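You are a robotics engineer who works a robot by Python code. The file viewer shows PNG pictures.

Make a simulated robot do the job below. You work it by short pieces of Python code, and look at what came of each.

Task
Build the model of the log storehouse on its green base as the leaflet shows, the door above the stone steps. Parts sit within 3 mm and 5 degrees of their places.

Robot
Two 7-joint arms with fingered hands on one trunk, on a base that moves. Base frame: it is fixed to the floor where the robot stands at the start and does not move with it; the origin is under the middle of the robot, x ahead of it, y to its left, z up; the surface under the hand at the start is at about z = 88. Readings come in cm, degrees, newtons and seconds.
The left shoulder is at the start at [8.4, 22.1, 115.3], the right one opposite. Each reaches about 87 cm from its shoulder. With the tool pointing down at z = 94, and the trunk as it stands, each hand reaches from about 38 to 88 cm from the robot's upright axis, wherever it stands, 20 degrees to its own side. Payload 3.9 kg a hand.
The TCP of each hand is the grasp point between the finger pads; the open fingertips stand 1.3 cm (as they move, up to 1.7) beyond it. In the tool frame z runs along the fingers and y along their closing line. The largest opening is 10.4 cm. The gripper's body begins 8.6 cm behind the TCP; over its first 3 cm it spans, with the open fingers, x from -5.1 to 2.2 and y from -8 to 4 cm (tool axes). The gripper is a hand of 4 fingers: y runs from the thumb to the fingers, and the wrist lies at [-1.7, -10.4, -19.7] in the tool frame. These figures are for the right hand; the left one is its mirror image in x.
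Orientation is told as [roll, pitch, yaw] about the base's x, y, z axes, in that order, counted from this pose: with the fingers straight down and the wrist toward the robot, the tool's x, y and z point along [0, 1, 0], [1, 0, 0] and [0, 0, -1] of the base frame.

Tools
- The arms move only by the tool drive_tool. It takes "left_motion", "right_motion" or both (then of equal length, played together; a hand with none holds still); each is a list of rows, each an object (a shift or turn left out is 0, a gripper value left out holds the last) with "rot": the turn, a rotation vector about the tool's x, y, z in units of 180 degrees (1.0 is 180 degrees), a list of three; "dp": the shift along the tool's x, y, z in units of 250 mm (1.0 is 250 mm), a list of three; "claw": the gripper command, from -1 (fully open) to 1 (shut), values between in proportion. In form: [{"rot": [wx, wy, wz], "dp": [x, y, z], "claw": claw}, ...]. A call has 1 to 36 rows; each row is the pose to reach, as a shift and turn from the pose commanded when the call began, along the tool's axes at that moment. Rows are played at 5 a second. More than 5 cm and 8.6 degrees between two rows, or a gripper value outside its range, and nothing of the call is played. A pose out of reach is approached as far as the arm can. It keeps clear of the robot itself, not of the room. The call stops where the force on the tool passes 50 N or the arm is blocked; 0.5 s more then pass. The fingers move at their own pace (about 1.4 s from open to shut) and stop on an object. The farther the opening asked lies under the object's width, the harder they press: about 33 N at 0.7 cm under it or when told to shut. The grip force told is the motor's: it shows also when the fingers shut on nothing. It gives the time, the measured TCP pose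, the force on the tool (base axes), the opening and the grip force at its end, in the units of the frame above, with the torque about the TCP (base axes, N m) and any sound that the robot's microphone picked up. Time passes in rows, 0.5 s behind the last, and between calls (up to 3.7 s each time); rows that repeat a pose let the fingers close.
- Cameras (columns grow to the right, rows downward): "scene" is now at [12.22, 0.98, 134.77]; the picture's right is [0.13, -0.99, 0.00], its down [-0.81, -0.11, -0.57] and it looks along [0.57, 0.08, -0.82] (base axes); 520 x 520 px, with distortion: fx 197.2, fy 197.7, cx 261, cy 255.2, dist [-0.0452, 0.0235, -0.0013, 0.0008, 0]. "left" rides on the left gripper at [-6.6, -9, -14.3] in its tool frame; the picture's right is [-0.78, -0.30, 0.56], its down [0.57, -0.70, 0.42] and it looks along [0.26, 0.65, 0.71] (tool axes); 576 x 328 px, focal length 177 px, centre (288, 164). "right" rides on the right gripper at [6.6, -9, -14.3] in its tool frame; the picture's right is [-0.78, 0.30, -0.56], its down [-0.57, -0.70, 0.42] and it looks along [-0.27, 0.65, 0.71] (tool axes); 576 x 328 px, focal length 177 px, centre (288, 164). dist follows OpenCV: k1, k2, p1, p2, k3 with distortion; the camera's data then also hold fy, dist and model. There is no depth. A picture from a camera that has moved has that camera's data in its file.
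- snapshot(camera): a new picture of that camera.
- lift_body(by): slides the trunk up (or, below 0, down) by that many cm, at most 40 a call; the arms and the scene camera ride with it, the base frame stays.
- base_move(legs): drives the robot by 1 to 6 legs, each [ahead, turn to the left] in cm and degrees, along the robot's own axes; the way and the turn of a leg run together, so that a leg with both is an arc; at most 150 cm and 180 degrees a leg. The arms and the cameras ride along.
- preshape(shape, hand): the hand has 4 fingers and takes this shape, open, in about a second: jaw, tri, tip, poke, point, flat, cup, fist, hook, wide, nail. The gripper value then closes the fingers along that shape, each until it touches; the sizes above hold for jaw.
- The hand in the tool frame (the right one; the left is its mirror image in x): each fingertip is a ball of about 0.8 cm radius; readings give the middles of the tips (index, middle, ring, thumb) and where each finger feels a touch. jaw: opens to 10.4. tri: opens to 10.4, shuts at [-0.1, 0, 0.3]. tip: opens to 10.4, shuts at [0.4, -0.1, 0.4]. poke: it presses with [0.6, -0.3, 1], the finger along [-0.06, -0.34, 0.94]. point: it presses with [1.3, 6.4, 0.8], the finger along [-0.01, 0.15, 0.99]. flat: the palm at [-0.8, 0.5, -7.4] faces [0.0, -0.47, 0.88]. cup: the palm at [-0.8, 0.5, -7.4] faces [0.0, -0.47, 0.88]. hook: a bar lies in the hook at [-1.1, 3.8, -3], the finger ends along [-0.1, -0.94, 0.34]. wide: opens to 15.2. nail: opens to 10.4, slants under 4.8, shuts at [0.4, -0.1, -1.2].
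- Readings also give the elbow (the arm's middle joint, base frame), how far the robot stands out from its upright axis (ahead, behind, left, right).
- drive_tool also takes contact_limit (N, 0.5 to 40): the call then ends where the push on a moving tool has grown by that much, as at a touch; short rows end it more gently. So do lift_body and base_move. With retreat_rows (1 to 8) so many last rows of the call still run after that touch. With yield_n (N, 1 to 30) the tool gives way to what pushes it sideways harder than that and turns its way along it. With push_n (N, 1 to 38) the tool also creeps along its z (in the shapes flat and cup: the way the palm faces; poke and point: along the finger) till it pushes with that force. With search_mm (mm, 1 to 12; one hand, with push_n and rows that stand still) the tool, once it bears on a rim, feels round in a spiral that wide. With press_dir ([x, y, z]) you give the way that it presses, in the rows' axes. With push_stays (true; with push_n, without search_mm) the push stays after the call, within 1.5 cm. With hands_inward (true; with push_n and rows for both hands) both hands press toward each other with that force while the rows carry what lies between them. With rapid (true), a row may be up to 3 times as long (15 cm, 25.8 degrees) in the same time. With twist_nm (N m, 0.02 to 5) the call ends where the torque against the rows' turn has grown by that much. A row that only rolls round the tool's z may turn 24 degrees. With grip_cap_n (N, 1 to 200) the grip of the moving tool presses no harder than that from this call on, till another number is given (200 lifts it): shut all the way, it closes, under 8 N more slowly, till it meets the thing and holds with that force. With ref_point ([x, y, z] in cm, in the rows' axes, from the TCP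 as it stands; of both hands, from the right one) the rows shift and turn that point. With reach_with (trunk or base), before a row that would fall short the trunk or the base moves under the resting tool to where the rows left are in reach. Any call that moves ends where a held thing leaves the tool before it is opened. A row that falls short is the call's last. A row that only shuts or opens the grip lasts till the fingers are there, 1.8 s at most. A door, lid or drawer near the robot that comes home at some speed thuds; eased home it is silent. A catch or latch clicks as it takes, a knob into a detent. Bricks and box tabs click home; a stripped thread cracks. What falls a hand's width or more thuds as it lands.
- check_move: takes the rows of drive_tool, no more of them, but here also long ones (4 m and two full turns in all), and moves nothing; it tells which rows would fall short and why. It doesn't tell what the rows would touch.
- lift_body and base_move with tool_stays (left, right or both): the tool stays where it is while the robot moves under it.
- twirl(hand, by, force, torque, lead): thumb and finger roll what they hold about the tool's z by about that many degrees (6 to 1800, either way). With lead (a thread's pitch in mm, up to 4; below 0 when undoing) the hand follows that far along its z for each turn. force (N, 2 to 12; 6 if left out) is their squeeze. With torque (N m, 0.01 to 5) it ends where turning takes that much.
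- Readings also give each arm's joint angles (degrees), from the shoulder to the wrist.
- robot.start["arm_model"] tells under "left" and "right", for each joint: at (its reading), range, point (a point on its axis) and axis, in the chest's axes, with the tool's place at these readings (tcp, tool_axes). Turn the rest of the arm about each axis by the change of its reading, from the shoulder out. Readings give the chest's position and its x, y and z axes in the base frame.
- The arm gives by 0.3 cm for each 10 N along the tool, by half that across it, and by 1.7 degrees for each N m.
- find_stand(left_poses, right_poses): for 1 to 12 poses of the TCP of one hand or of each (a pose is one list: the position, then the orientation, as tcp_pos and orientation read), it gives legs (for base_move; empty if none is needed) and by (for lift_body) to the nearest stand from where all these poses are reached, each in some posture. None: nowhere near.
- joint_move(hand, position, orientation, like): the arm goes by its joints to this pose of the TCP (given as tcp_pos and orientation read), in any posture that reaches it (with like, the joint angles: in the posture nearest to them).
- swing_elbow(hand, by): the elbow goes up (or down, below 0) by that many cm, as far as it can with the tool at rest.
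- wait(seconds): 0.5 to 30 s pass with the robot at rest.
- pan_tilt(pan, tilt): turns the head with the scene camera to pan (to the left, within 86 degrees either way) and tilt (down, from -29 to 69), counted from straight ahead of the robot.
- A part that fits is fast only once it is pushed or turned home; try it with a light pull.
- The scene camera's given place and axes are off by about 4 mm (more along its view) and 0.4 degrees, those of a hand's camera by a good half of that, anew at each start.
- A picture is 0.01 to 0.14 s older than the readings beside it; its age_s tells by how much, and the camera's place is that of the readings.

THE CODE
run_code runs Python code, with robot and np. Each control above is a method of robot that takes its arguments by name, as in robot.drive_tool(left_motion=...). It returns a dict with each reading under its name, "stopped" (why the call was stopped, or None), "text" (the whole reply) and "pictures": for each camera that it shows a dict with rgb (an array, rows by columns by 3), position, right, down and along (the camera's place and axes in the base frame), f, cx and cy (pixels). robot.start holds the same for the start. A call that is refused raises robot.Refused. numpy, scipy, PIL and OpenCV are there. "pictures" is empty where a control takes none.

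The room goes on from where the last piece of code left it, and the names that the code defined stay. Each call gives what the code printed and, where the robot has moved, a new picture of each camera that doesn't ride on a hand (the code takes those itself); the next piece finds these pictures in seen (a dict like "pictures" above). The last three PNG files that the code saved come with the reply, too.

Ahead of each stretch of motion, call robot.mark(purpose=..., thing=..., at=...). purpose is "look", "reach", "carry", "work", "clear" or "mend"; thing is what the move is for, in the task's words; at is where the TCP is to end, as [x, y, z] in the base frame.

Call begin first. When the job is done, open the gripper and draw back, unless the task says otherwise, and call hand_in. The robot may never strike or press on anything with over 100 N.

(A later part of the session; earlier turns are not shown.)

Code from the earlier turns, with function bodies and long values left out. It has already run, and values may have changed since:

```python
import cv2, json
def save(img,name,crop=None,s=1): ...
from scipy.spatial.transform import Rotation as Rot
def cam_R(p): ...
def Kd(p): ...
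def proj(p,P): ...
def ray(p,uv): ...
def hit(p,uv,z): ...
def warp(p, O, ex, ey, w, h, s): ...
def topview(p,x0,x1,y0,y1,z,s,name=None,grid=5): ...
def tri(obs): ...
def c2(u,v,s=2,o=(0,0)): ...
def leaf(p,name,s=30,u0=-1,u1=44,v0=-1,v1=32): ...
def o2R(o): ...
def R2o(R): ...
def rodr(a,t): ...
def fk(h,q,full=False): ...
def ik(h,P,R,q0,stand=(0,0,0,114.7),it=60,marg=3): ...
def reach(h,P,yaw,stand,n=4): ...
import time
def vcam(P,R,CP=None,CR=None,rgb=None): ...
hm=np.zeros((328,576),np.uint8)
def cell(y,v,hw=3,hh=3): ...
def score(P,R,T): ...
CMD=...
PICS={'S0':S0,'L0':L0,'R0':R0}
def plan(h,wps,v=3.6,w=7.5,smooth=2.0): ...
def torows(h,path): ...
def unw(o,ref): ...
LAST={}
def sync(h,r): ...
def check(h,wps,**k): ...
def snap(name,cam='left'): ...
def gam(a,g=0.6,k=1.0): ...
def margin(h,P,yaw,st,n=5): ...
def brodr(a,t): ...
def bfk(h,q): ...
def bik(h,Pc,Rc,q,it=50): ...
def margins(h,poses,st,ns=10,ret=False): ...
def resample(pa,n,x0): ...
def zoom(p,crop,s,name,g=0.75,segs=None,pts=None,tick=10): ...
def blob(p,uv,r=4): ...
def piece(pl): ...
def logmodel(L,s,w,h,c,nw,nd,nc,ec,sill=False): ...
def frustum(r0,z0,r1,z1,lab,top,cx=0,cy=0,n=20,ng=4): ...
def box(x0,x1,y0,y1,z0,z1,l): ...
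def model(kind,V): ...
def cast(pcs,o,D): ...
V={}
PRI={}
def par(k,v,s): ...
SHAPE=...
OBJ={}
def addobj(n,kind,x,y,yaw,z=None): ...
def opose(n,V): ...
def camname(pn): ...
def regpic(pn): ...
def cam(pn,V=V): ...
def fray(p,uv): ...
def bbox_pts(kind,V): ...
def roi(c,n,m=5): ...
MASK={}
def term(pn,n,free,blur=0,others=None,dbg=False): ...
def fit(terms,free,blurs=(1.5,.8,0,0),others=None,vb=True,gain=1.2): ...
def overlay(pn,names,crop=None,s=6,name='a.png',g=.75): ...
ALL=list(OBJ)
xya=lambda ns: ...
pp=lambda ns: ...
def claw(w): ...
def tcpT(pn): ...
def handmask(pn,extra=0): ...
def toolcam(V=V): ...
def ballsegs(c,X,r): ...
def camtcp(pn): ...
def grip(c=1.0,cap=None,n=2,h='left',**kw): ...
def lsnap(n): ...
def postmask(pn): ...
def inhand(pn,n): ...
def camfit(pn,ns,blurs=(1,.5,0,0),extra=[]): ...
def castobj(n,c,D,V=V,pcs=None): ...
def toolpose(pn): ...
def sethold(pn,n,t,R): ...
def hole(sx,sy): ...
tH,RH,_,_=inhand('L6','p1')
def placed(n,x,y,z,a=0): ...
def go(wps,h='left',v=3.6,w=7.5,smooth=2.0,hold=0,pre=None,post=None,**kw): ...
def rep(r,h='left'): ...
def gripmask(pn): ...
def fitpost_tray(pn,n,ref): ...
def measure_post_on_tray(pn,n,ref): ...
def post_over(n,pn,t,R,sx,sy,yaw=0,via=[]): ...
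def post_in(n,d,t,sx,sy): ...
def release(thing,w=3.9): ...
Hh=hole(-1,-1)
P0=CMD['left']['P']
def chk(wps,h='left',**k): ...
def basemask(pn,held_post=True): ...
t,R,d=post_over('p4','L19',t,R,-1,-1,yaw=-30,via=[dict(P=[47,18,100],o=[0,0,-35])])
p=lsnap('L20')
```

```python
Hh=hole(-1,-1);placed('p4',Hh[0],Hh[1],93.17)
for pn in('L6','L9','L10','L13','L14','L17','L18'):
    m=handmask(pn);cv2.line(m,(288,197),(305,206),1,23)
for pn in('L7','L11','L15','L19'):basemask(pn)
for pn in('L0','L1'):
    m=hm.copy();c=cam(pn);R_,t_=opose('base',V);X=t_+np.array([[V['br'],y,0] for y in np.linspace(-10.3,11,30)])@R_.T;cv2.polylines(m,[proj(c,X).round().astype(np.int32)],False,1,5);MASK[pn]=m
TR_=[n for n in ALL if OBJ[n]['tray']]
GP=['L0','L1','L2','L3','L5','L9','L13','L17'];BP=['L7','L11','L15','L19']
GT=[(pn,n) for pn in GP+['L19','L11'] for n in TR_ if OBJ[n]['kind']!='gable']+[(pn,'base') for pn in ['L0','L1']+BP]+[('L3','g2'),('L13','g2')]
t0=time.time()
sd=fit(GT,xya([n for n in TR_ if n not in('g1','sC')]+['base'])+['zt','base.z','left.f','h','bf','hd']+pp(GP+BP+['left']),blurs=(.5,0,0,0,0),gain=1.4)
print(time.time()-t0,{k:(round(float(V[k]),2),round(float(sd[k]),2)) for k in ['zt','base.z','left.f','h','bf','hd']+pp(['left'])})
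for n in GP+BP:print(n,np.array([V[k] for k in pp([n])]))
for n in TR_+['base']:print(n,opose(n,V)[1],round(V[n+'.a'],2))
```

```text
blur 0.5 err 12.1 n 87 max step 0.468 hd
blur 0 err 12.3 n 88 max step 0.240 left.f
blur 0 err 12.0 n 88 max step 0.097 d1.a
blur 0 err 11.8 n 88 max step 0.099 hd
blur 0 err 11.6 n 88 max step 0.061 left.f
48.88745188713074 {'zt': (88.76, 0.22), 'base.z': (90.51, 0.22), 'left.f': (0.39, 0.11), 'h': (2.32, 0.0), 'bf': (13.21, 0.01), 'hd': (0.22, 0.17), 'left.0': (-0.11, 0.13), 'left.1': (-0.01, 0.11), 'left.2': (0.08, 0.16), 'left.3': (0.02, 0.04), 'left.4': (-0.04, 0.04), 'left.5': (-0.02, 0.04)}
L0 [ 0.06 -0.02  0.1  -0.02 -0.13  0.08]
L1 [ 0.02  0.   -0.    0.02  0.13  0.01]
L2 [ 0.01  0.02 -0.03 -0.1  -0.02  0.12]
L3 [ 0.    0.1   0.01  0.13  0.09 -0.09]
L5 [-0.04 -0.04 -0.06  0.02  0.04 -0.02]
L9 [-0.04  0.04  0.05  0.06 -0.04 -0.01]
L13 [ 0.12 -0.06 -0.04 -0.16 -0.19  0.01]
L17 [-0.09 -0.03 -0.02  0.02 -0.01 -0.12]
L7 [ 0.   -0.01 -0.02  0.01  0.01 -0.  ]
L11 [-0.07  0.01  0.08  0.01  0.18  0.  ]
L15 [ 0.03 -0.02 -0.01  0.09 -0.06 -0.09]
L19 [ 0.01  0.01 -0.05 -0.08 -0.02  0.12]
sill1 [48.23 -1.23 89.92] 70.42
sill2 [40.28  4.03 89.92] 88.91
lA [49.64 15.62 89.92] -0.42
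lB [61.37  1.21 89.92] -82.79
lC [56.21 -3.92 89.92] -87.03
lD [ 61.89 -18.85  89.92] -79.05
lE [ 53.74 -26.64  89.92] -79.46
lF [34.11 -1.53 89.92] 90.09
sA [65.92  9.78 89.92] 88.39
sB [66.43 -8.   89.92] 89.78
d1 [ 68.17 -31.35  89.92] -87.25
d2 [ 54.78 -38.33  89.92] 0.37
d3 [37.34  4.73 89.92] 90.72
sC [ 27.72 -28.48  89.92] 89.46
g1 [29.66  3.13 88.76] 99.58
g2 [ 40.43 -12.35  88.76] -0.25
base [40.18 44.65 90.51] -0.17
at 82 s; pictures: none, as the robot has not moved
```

```python
par('hd',.6,.01)
CT=[(pn,n) for pn in('L1','L5','L9','L13','L17','L19','L11') for n in TR_ if OBJ[n]['kind']!='gable']
for i in range(2):
    sd=fit(CT,xya([n for n in TR_ if n not in('g1','sC','g2')])+['zt','h','c','nw','nd','nc','ec']+pp(['L1','L5','L9','L13','L17']),blurs=(0,0),gain=1.5,vb=False)
    print({k:round(float(V[k]),3) for k in ['zt','h','c','nw','nd','nc','ec']})
overlay('L13',['d2','lE'],(355,0,530,70),8,'a.png');overlay('L19',['sill1','sill2','d3','lA'],(310,5,440,85),10,'b.png');overlay('L11',['lA'],(395,15,576,120),7,'c.png');
```

```text
{'zt': 88.733, 'h': 2.342, 'c': 0.309, 'nw': 0.935, 'nd': 0.612, 'nc': 0.201, 'ec': 0.171}
{'zt': 88.72, 'h': 2.352, 'c': 0.307, 'nw': 0.936, 'nd': 0.615, 'nc': 0.199, 'ec': 0.163}
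at 82 s; pictures: a.png, b.png, c.png
```

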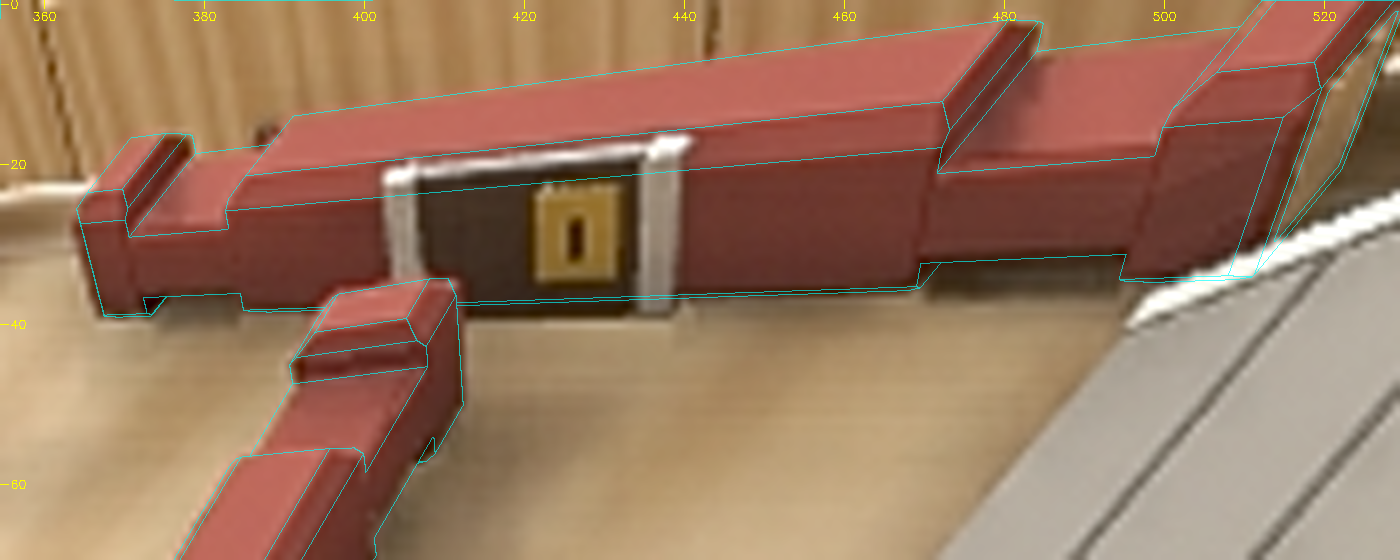

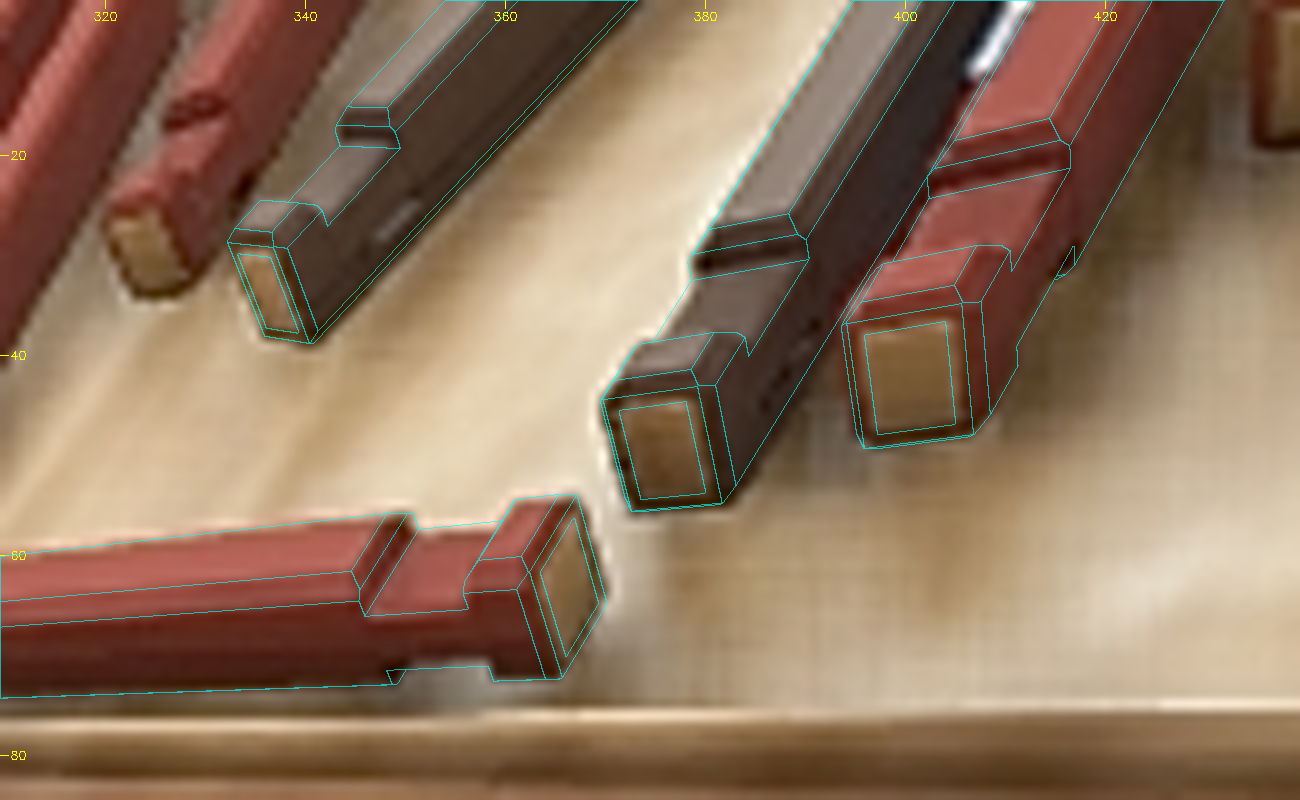

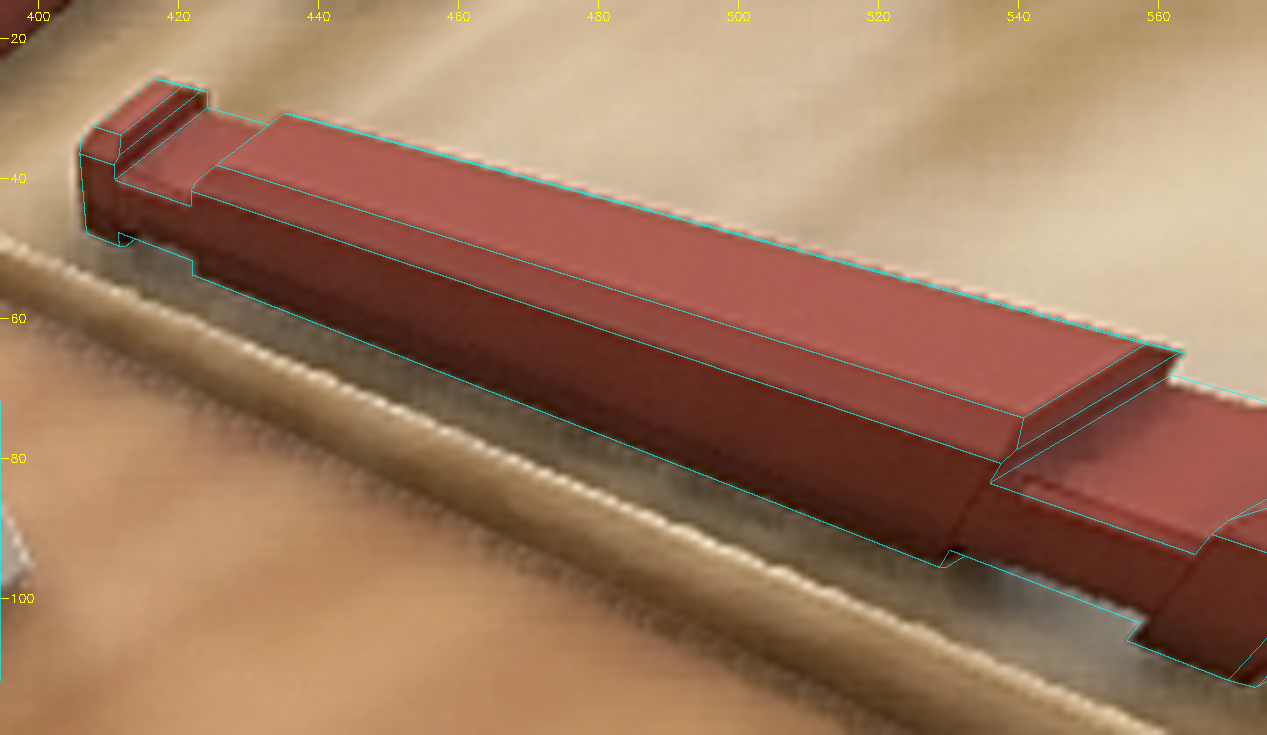

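```python
par('h',2.37,.02);par('nd',.61,.02);V['zt']=88.71
def logG(n,yaw,off=0,dz=.3):
    R_,t_=opose(n,V);a=V[n+'.a']-90;a=a+180*np.round((yaw-a)/180);Rt=o2R([0,0,a])
    return t_+Rt@[off-.12,-.05,-dz-.35],a
G,yaw=logG('sill1',-20);print(G,yaw)
P0=CMD['left']['P'].copy();wps=[dict(P=[P0[0],P0[1],99],v=3),dict(P=[46,20,99],o=[0,0,-25]),dict(P=[G[0],G[1],97.5],o=[0,0,yaw],c=claw(3.3)),dict(P=G+[0,-.1,0],v=2.2)]
s=chk(wps);print(s)
if s=='OK':
    release('stone post')
    robot.mark(purpose='reach',thing='first dark sill log',at=G.tolist())
    r=go(wps,hold=1);print(r['left_elbow'],r['left_fingertips'])
    p=lsnap('L21');overlay('L21',TR_,(150,0,576,328),3,'a.png');
```

```text
[48.17 -1.36 90.55] -19.607692158449566
OK
t 83.1 | P [35.31, 39.41, 93.25] [0.2, 0.1, -29.9] | cmd [35.57 39.24 93.29] [  0.   0. -30.] | F [-0.18, 0.05, 0.69] T [-0.04, -0.02, -0.01] w 3.92 gf 0.1 q [-52, 8, 58, 129, 74, -74, -42] chest 127.97
t 87.7 | P [48.1, -1.34, 90.71] [0.2, -0.1, -19.6] | cmd [48.17 -1.46 90.54] [  0.    0.  -19.6] | F [0.5, 0.0, 0.0] T [0.01, -0.01, 0.01] w 3.24 gf 0.1 q [-14, 13, -7, 126, -4, -76, 26] chest 127.97
[11.57, 22.73, 99.77] [[-0.94, 2.45, 0.4], [1.09, 2.51, 0.43], [2.96, -0.61, -5.36], [0.02, -2.59, 0.34]]
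  camtcp [48.24 -1.32 90.54] [  0.11  -0.11 -19.53] minus cmd [ 0.08  0.14 -0.01]
at 88 s; pictures: scene, a.png
```

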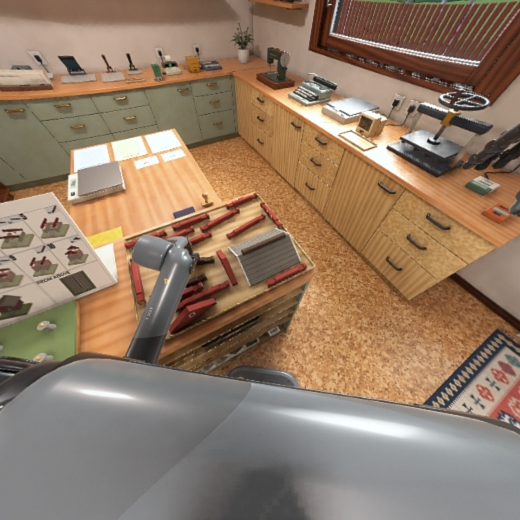

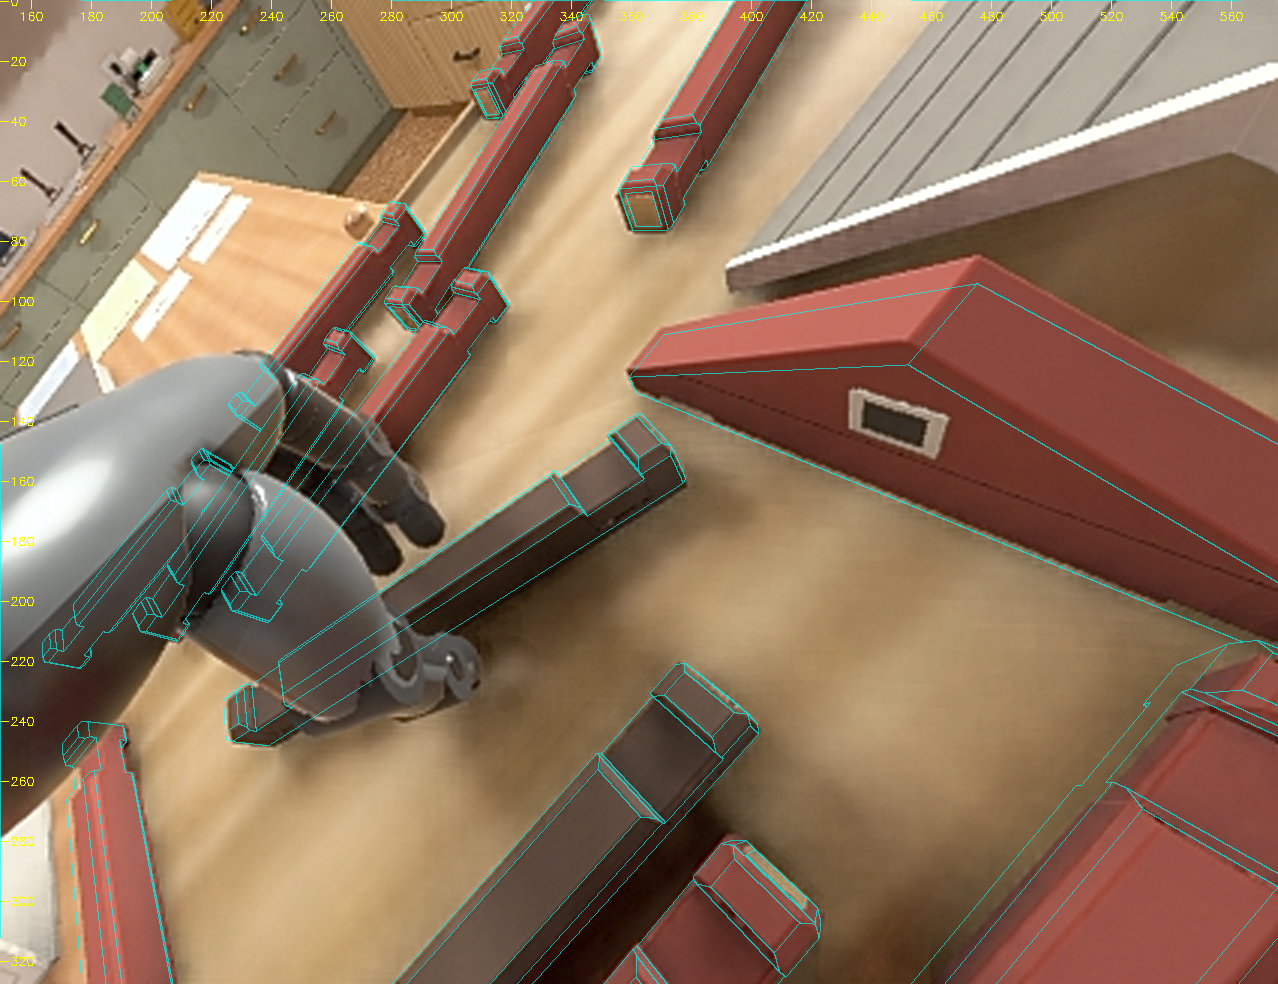

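```python
def handmask(pn,extra=0):
    p=PICS[pn];m=np.zeros((328,576),np.uint8);tips=np.array(p['read']['left_fingertips']);c=toolcam()
    k=np.clip((-tips[3,1]-1.5)/1.1,-.3,1.6)   # thumb opening
    th=np.array([(262,172),(273,188),(281,203),(291,204+6*k),(300+2*k,204+7*k),(306+3*k,211+8*k),(306+3*k,222+9*k),(288+2*k,231+9*k),(255,241+4*k),(243,233+3*k),(212,210)])
    cv2.fillPoly(m,[np.r_[np.array([(0,139),(100,171),(200,120),(235,115),(247,123),(244,158)]),th,np.array([(146,283),(130,328),(0,328)])].round().astype(np.int32)],1)
    roots=[(242,135),(235,150),(228,150)]
    for i in range(3):
        tp=tips[i]
        if tp[2]<-3:continue
        uv=proj(c,tp)[0];m1=uv+[-9,-13];m2=uv+[-22,-28];I=lambda a:tuple(np.round(a).astype(int))
        cv2.line(m,I(uv),I(m1),1,14+extra);cv2.line(m,I(m1),I(m2),1,20+extra);cv2.line(m,I(m2),roots[i],1,24+extra)
    MASK[pn]=m;return m
def showmask(pn,name='c.png',crop=(200,110,350,260)):
    im=PICS[pn]['rgb'].copy();cs,_=cv2.findContours(MASK[pn],cv2.RETR_LIST,cv2.CHAIN_APPROX_NONE);cv2.drawContours(im,cs,-1,(0,255,0),1);zoom(dict(rgb=im),crop,5,name)
handmask('L21');REF=['sill1','sill2','d3','lE','lD','lC','lA']
camfit('L21',REF,blurs=(.7,.3,0));V['gh1']=5.9;V['lF.x']=33.9
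fit([('L21','lF'),('L3','lF'),('L21','g2'),('L3','g2'),('L13','g2'),('L2','g2')],xya(['lF','g2'])+SHAPE['gable'],blurs=(2,1.5,1,.5,0,0,0),vb=False,gain=1.4);print({k:round(V[k],2) for k in xya(['lF','g2'])+SHAPE['gable']})
t,R,Pt,Rt=inhand('L21','sill1');print('before',t,Rot.from_matrix(R).as_euler('xyz',degrees=True),Pt)
r=grip(1,12,n=2)
p=lsnap('L22');camfit('L22',REF[1:],blurs=(.7,.3,0))
def relR(R):  # yaw, end-tilt, roll of a log in the tool
    x=R[:,0]*np.sign(R[0,0]);z=R[:,2];return np.round([np.degrees(np.arctan2(x[1],x[0])),np.degrees(np.arcsin(x[2])),np.degrees(np.arctan2(z[1],-z[2]))],2)
def fitheld(pn,n,t,R,sz=.03,st=.3,sr=1.5,blurs=(1,.5,0,0,0),others=[]):
    sethold(pn,n,t,R)
    for k,s in(('.z',sz),('.p',st),('.r',sr)):PRI[n+k]=(V[n+k],s)
    sd=fit([(pn,n)],[n+'.'+k for k in 'xyzrpa'],blurs=blurs,vb=False,others=others,gain=1.4)
    t,R,Pt,Rt=inhand(pn,n);print(pn,'in hand',t,'yaw/tilt/roll',relR(R),'tool',Pt,R2o(Rt));return t,R
t,R,Pt,Rt=inhand('L22','sill1');t,R=fitheld('L22','sill1',t,R,sz=.01,st=.1)
overlay('L22',['sill1'],name='a.png');showmask('L22');overlay('L21',['g2','lF'],(350,70,576,328),4,name='b.png');
```

```text
{'lF.x': np.float64(34.05), 'lF.y': np.float64(-1.55), 'lF.a': np.float64(90.72), 'g2.x': np.float64(40.46), 'g2.y': np.float64(-12.34), 'g2.a': np.float64(-0.3), 'gL': np.float64(15.0), 'gt': np.float64(1.69), 'gh0': np.float64(1.35), 'gh1': np.float64(6.21)}
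before [0.09 0.01 0.78] [-179.92   -0.25    0.02] [48.21 -1.34 90.68]
t 89.4 | P [48.11, -1.33, 90.73] [0.2, -0.1, -19.6] | cmd [48.17 -1.46 90.54] [  0.    0.  -19.6] | F [0.1, 0.02, 0.21] T [0.0, 0.02, 0.01] w 1.02 gf 12.1 q [-14, 13, -7, 126, -4, -76, 26] chest 127.97
    left_touch [[-0.77, 0.65, 0.39], [1.12, 0.66, 0.39], None, [-0.06, -1.14, 0.27]]
  tips [[-0.82, 1.32, 0.51], [1.02, 1.3, 0.39]] [0.03, -1.59, 0.29]
  camtcp [48.26 -1.32 90.55] [  0.13  -0.12 -19.54] minus cmd [0.09 0.14 0.01]
L22 in hand [ 0.13 -0.15  0.81] yaw/tilt/roll [0.04 0.32 3.77] tool [48.23 -1.34 90.7 ] [  0.27  -0.06 -19.6 ]
at 89 s; pictures: scene, a.png, c.png, b.png
```

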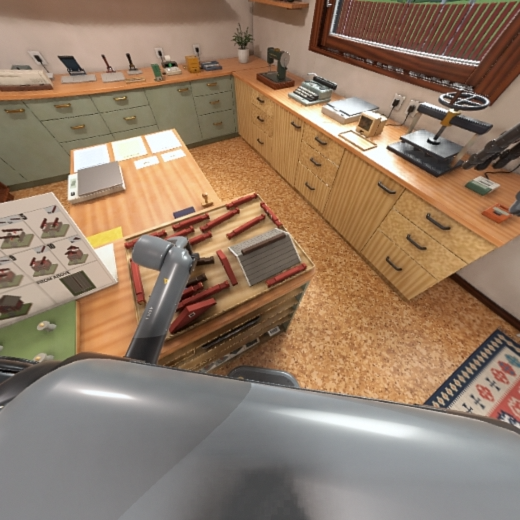

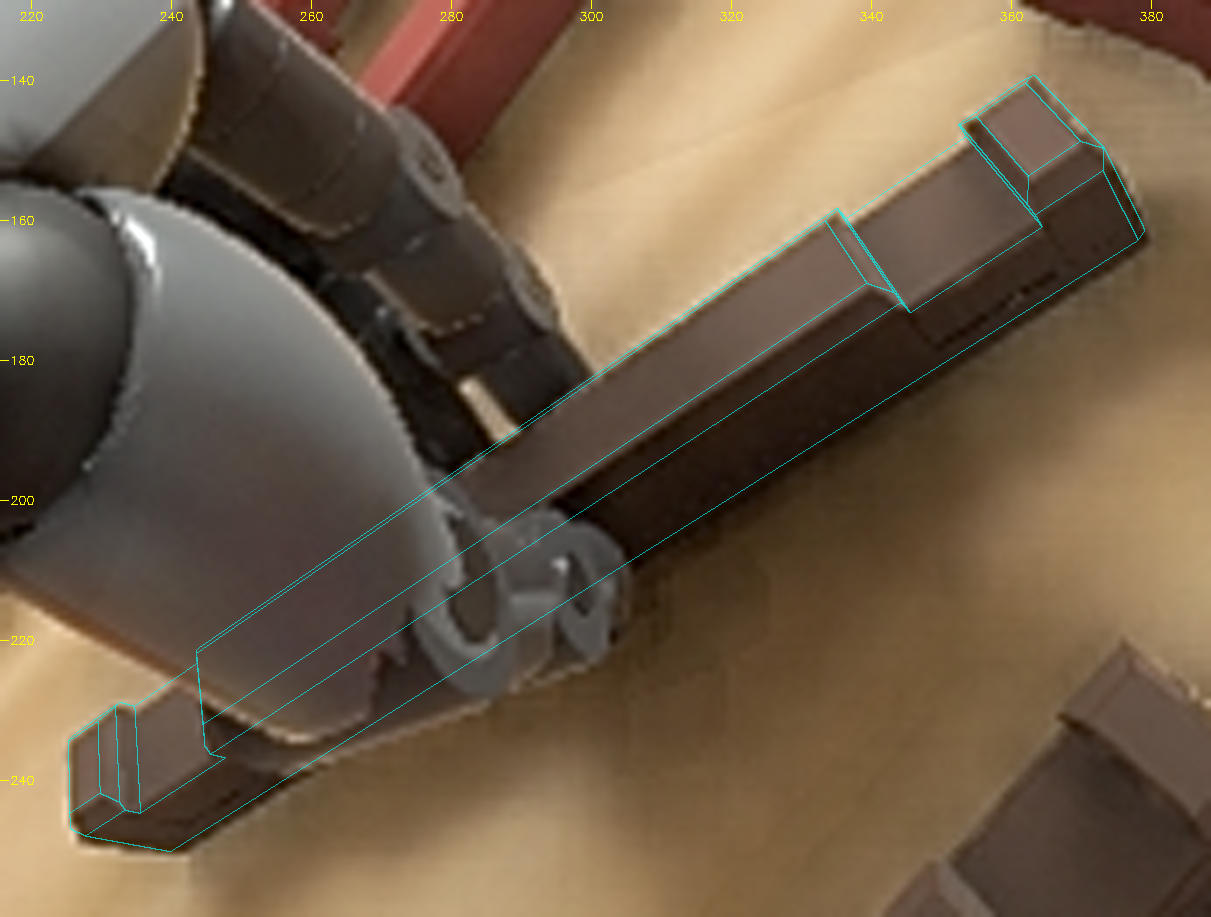

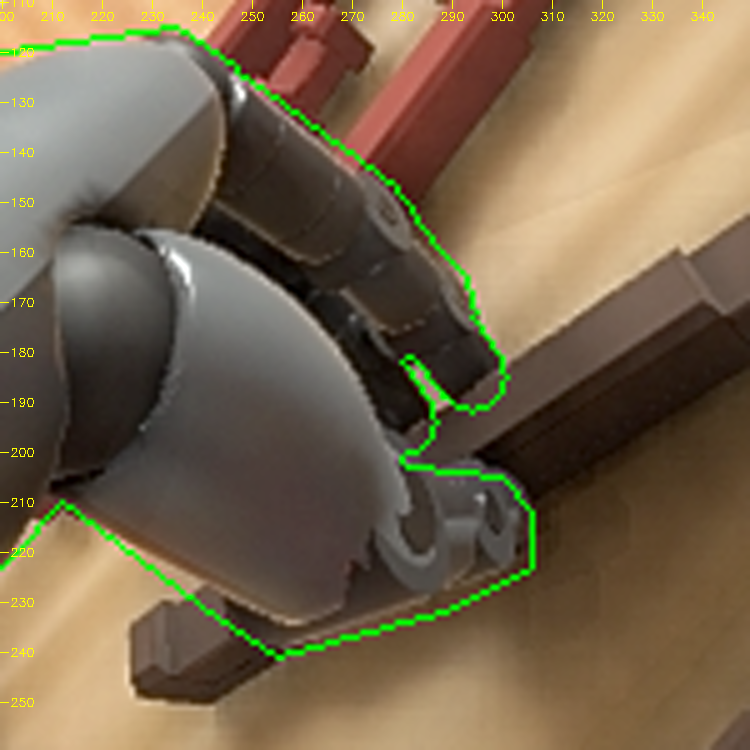

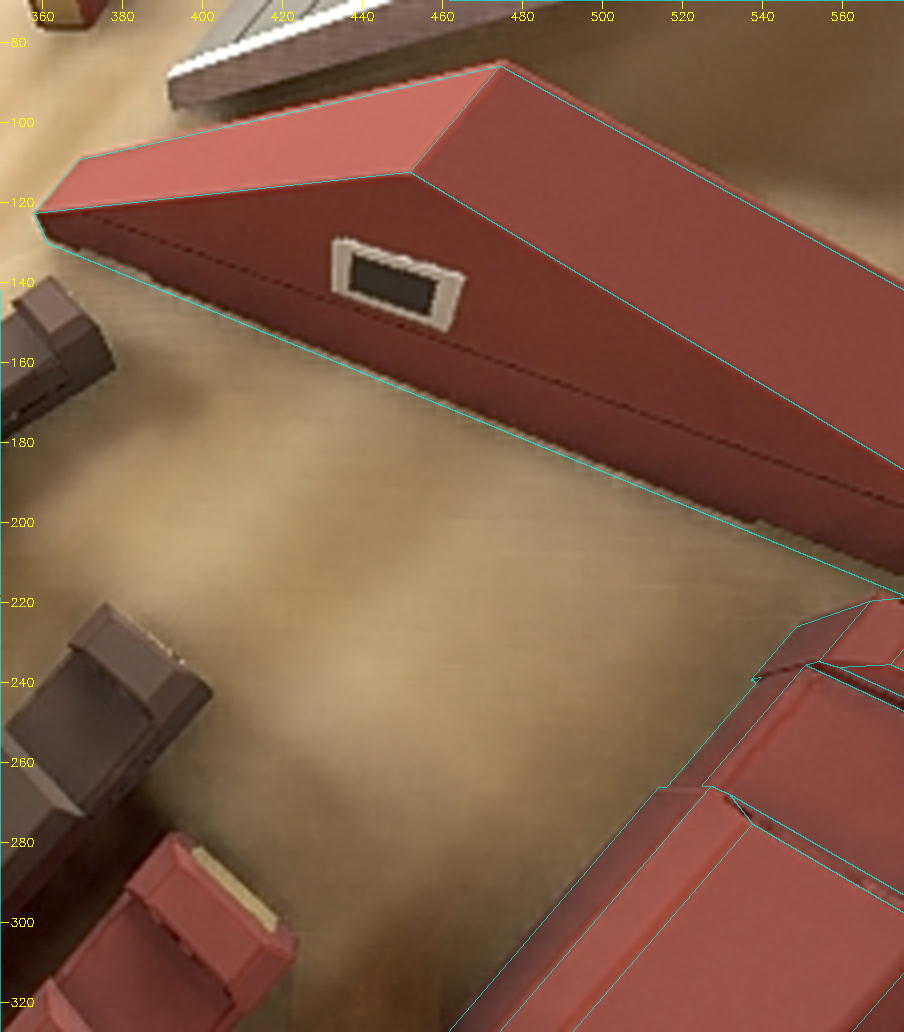

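```python
t22,R22=t,R
t0_,R0_=np.array([.09,.01,.78]),Rot.from_euler('xyz',[180,-.25,0],degrees=True).as_matrix()
fitheld('L21','sill1',t0_,R0_,sz=.01,st=.1,blurs=(.5,0,0,0,0,0));overlay('L21',['sill1'],(320,130,390,200),12,name='a.png')
t,R=fitheld('L22','sill1',t22,R22,sz=.01,st=.1,blurs=(0,0,0));overlay('L22',['sill1'],(320,130,390,200),12,name='b.png');zoom(PICS['L22'],(320,130,390,200),12,'c.png',g=.5);
```

```text
L21 in hand [ 0.1  -0.06  0.79] yaw/tilt/roll [0.25 0.37 3.87] tool [48.21 -1.34 90.68] [  0.25  -0.08 -19.59]
L22 in hand [ 0.13 -0.22  0.81] yaw/tilt/roll [0.12 0.37 5.96] tool [48.23 -1.34 90.7 ] [  0.27  -0.06 -19.6 ]
at 89 s; pictures: a.png, b.png, c.png
```

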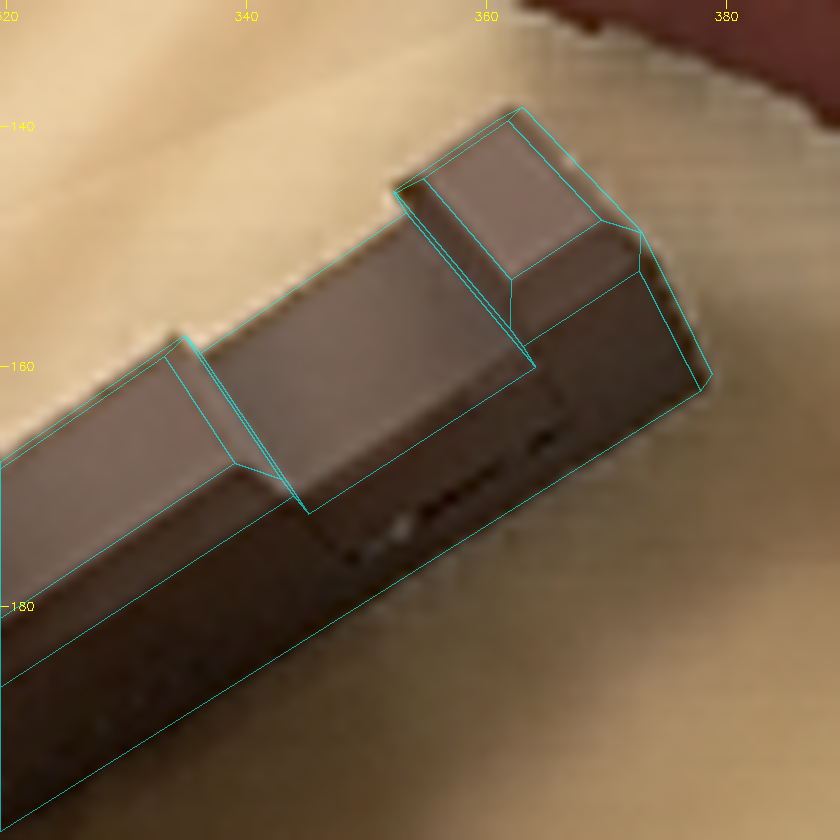

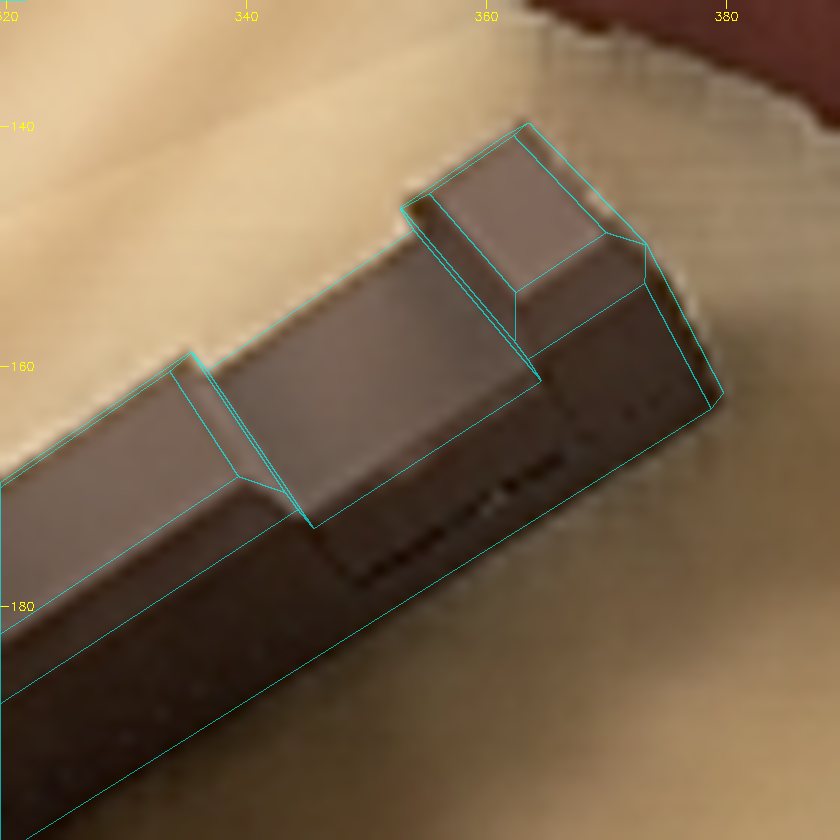

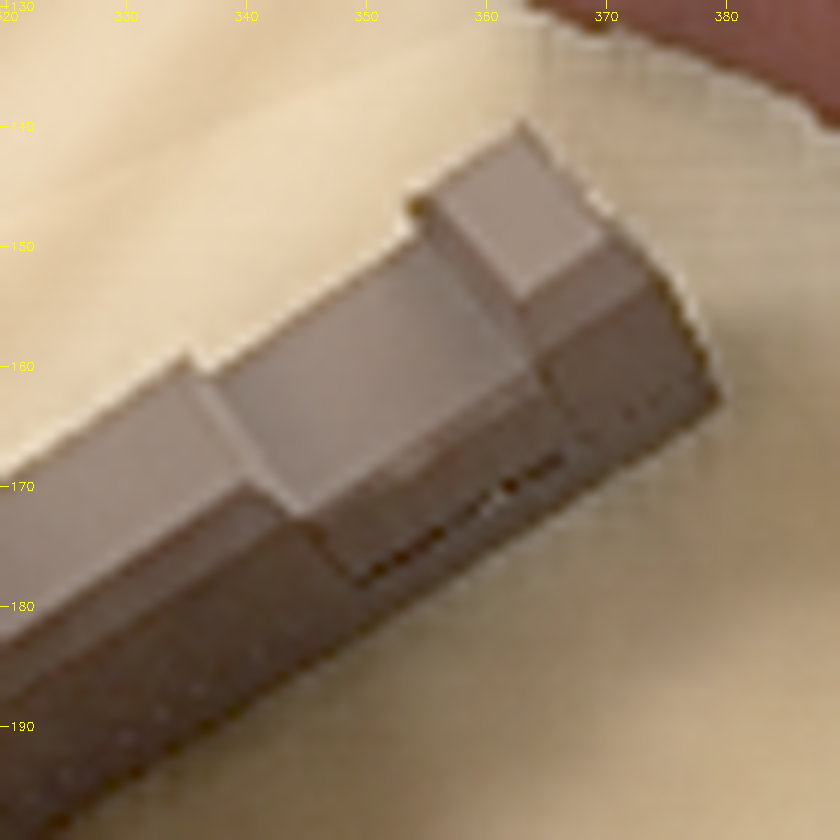

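```python
par('cs',.1,.2);par('cn',.12,.1)
def logmodel(L,s,w,h,c,nw,nd,nc,ec,sill=False,cs=.1,cn=.1):
    cb=cs if sill else c
    def octo(): return [((0,0,1),h/2,1),((0,0,-1),h/2,2),((0,1,0),w/2,3),((0,-1,0),w/2,4),((0,1,1),w/2+h/2-c,5),((0,-1,1),w/2+h/2-c,6),((0,1,-1),w/2+h/2-cb,7),((0,-1,-1),w/2+h/2-cb,8)]
    def wall(sg,d):
        a=0 if sg>0 else 1
        o=[((sg,0,0),d,9+a),((sg,0,1),d+h/2-nc,11+a)]
        if not sill:o.append(((sg,0,-1),d+h/2-nc,13+a))
        return o
    out=[piece(octo()+wall(1,s-nw)+wall(-1,s-nw))]
    for sg in(1,-1):
        a=0 if sg>0 else 1
        nk=[((0,0,1),h/2-nd,15+a),((0,1,0),w/2,3),((0,-1,0),w/2,4),((sg,0,0),s+nw+.01,9),((-sg,0,0),-(s-nw)+.01,9),((0,1,1),w/2+h/2-nd-cn,5),((0,-1,1),w/2+h/2-nd-cn,6)]
        nk+=[((0,0,-1),h/2,2),((0,1,-1),w/2+h/2-cb,7),((0,-1,-1),w/2+h/2-cb,8)] if sill else [((0,0,-1),h/2-nd,2),((0,1,-1),w/2+h/2-nd-cn,7),((0,-1,-1),w/2+h/2-nd-cn,8)]
        out.append(piece(nk))
        out.append(piece(octo()+wall(-sg,-(s+nw))+[((sg,0,0),L/2,17+a),((sg,0,1),L/2+h/2-ec,19+a),((sg,0,-1),L/2+h/2-ec,21+a),((sg,1,0),L/2+w/2-ec,23+a),((sg,-1,0),L/2+w/2-ec,25+a)]))
        out.append(piece([((sg,0,0),L/2+.02,27+a),((-sg,0,0),-L/2+.1,27+a),((0,1,0),w/2-.27,27+a),((0,-1,0),w/2-.27,27+a),((0,0,1),h/2-.3,27+a),((0,0,-1),h/2-.3,27+a)]))
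    return out
_model0=model
def model(kind,V):
    if kind in('long','short','sill'):
        L=V['Ls'] if kind=='short' else V['Ll'];s=V['ss'] if kind=='short' else V['sl']
        return logmodel(L,s,V['w'],V['h'],V['c'],V['nw'],V['nd'],V['nc'],V['ec'],kind=='sill',V['cs'],V['cn'])
    return _model0(kind,V)
for k in('long','short'):SHAPE[k]=SHAPE[k]+['cn']
SHAPE['sill']=SHAPE['long']+['cs']
OBJ['sill1']['tray']=True
for k,v,s in zip('xyzrpa',(48.23,-1.23,0,0,0,70.42),(1,1,.01,.01,.01,5)):par('sill1.'+k,v,s)
CT2=[(pn,n) for pn in('L5','L9','L13','L17','L19','L11','L21') for n in TR_ if OBJ[n]['kind']!='gable']
for k in('h','nd'):PRI[k]=(V[k],.2)
sd=fit(CT2,xya([n for n in TR_ if n not in('g1','sC','g2')])+['zt','h','c','nw','nd','nc','ec','cs','cn']+pp(['L5','L9','L13','L17','L21']),blurs=(0,0,0,0),gain=1.5,vb=False)
print({k:round(float(V[k]),3) for k in ['zt','h','c','nw','nd','nc','ec','cs','cn']})
t,R,Pt,Rt=inhand('L21','sill1');print(t,relR(R))
camfit('L22',REF[1:],blurs=(.3,0));t,R=fitheld('L22','sill1',t,R,sz=.01,st=.1,sr=.4)
overlay('L22',['sill1'],name='a.png');OBJ['sill1']['off']=True
```

```text
{'zt': 88.717, 'h': 2.348, 'c': 0.307, 'nw': 0.921, 'nd': 0.556, 'nc': 0.217, 'ec': 0.145, 'cs': 0.005, 'cn': 0.138}
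[0.11 0.03 0.83] [0.08 0.27 0.05]
L22 in hand [ 0.13 -0.11  0.82] yaw/tilt/roll [0.02 0.31 0.91] tool [48.23 -1.36 90.72] [  0.29  -0.06 -19.59]
at 89 s; pictures: a.png
```

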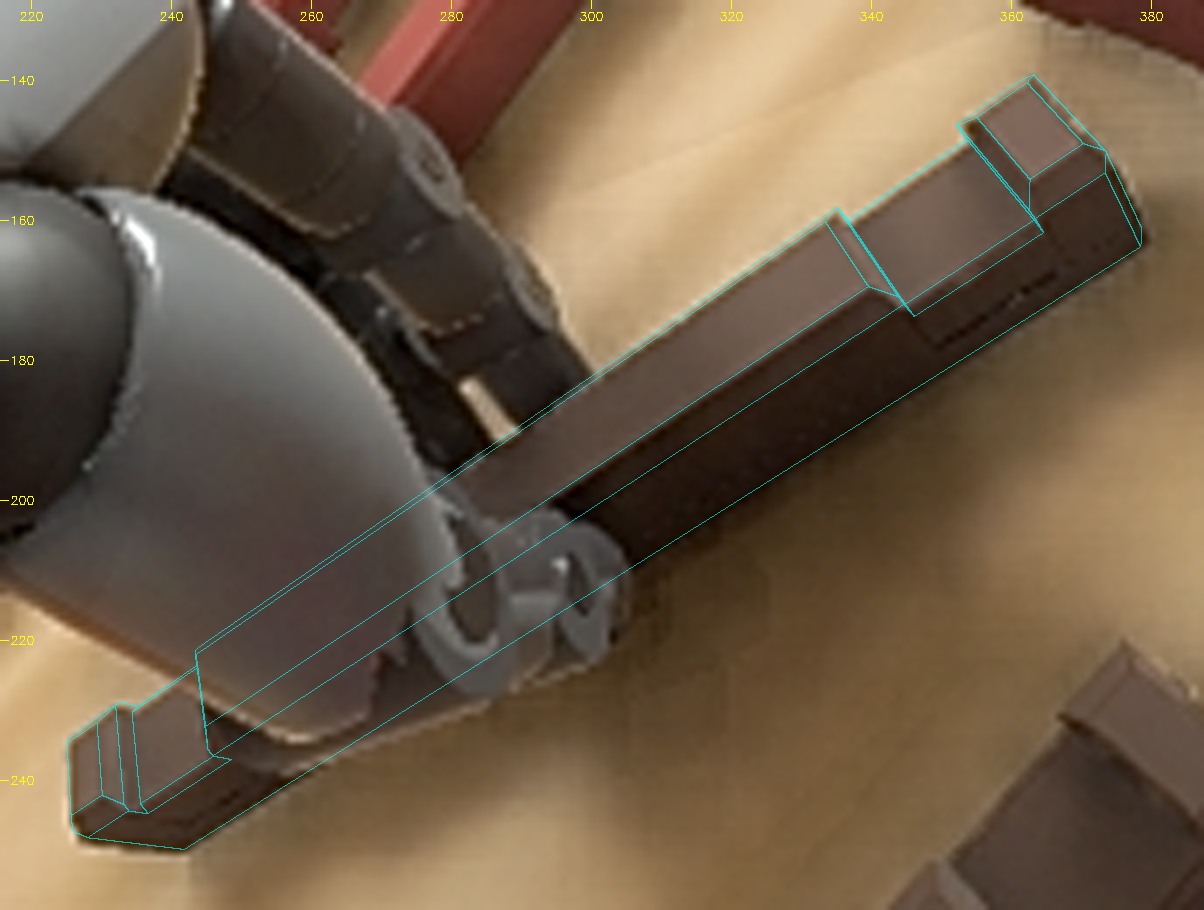

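```python
def hp(x,y,z):
    R_,t_=opose('base',V);w=t_+R_@[x,y,0];return np.array([w[0],w[1],z])
def tool_for(t,R,C,yaw,tilt=True):
    # tool pose that puts the held log's centre at C, level, square to the base
    a,tl,_=relR(R);Rh=Rot.from_euler('zy',[a,-tl if tilt else 0],degrees=True).as_matrix()
    Rt=o2R([0,0,yaw+V['base.a']])@Rh.T;return C-Rt@t,unw(R2o(Rt),[0,0,yaw])
ZP=93.17;C=hp(0,5.5,ZP+V['h']/2);P,o=tool_for(t,R,C,-90);print(P,o)
P0=CMD['left']['P'].copy();wps=[dict(P=[P0[0],P0[1],98.5],v=3),dict(P=[44,22,100],o=[0,0,-50]),dict(P=[P[0],P[1],100],o=o),dict(P=P+[0,0,1.8],v=2)]
s=chk(wps);print(s)
if s=='OK':
    robot.mark(purpose='carry',thing='dark sill log onto the two left posts',at=P.tolist())
    r=go(wps,hold=1);print(r['left_elbow'])
    p=lsnap('L23');sethold('L23','sill1',t,R);overlay('L23',['base','p1','p2','p3','p4','sill1'],(0,0,576,328),2,'b.png');overlay('L23',['base','p1','p2','p3','p4','sill1'],(210,120,400,270),6,'a.png')
```

```text
[40.06 50.04 95.16] [  0.31   0.   -90.15]
OK
t 94.0 | P [39.93, 50.24, 97.06] [0.6, 0.0, -90.0] | cmd [40.06 50.04 96.96] [  0.3   0.  -90.2] | F [-0.1, 0.0, -0.2] T [-0.01, 0.02, 0.01] w 1.01 gf 11.9 q [-46, 50, 60, 81, 101, -106, -101] chest 128.02
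    left_touch [[-0.73, 0.67, 0.41], [1.07, 0.7, 0.38], None, [0.07, -1.08, 0.23]]
[11.31, 42.39, 117.55]
  camtcp [39.97 49.92 97.09] [  0.42  -0.1  -90.07] minus cmd [-0.09 -0.12  0.13]
at 94 s; pictures: scene, b.png, a.png
```

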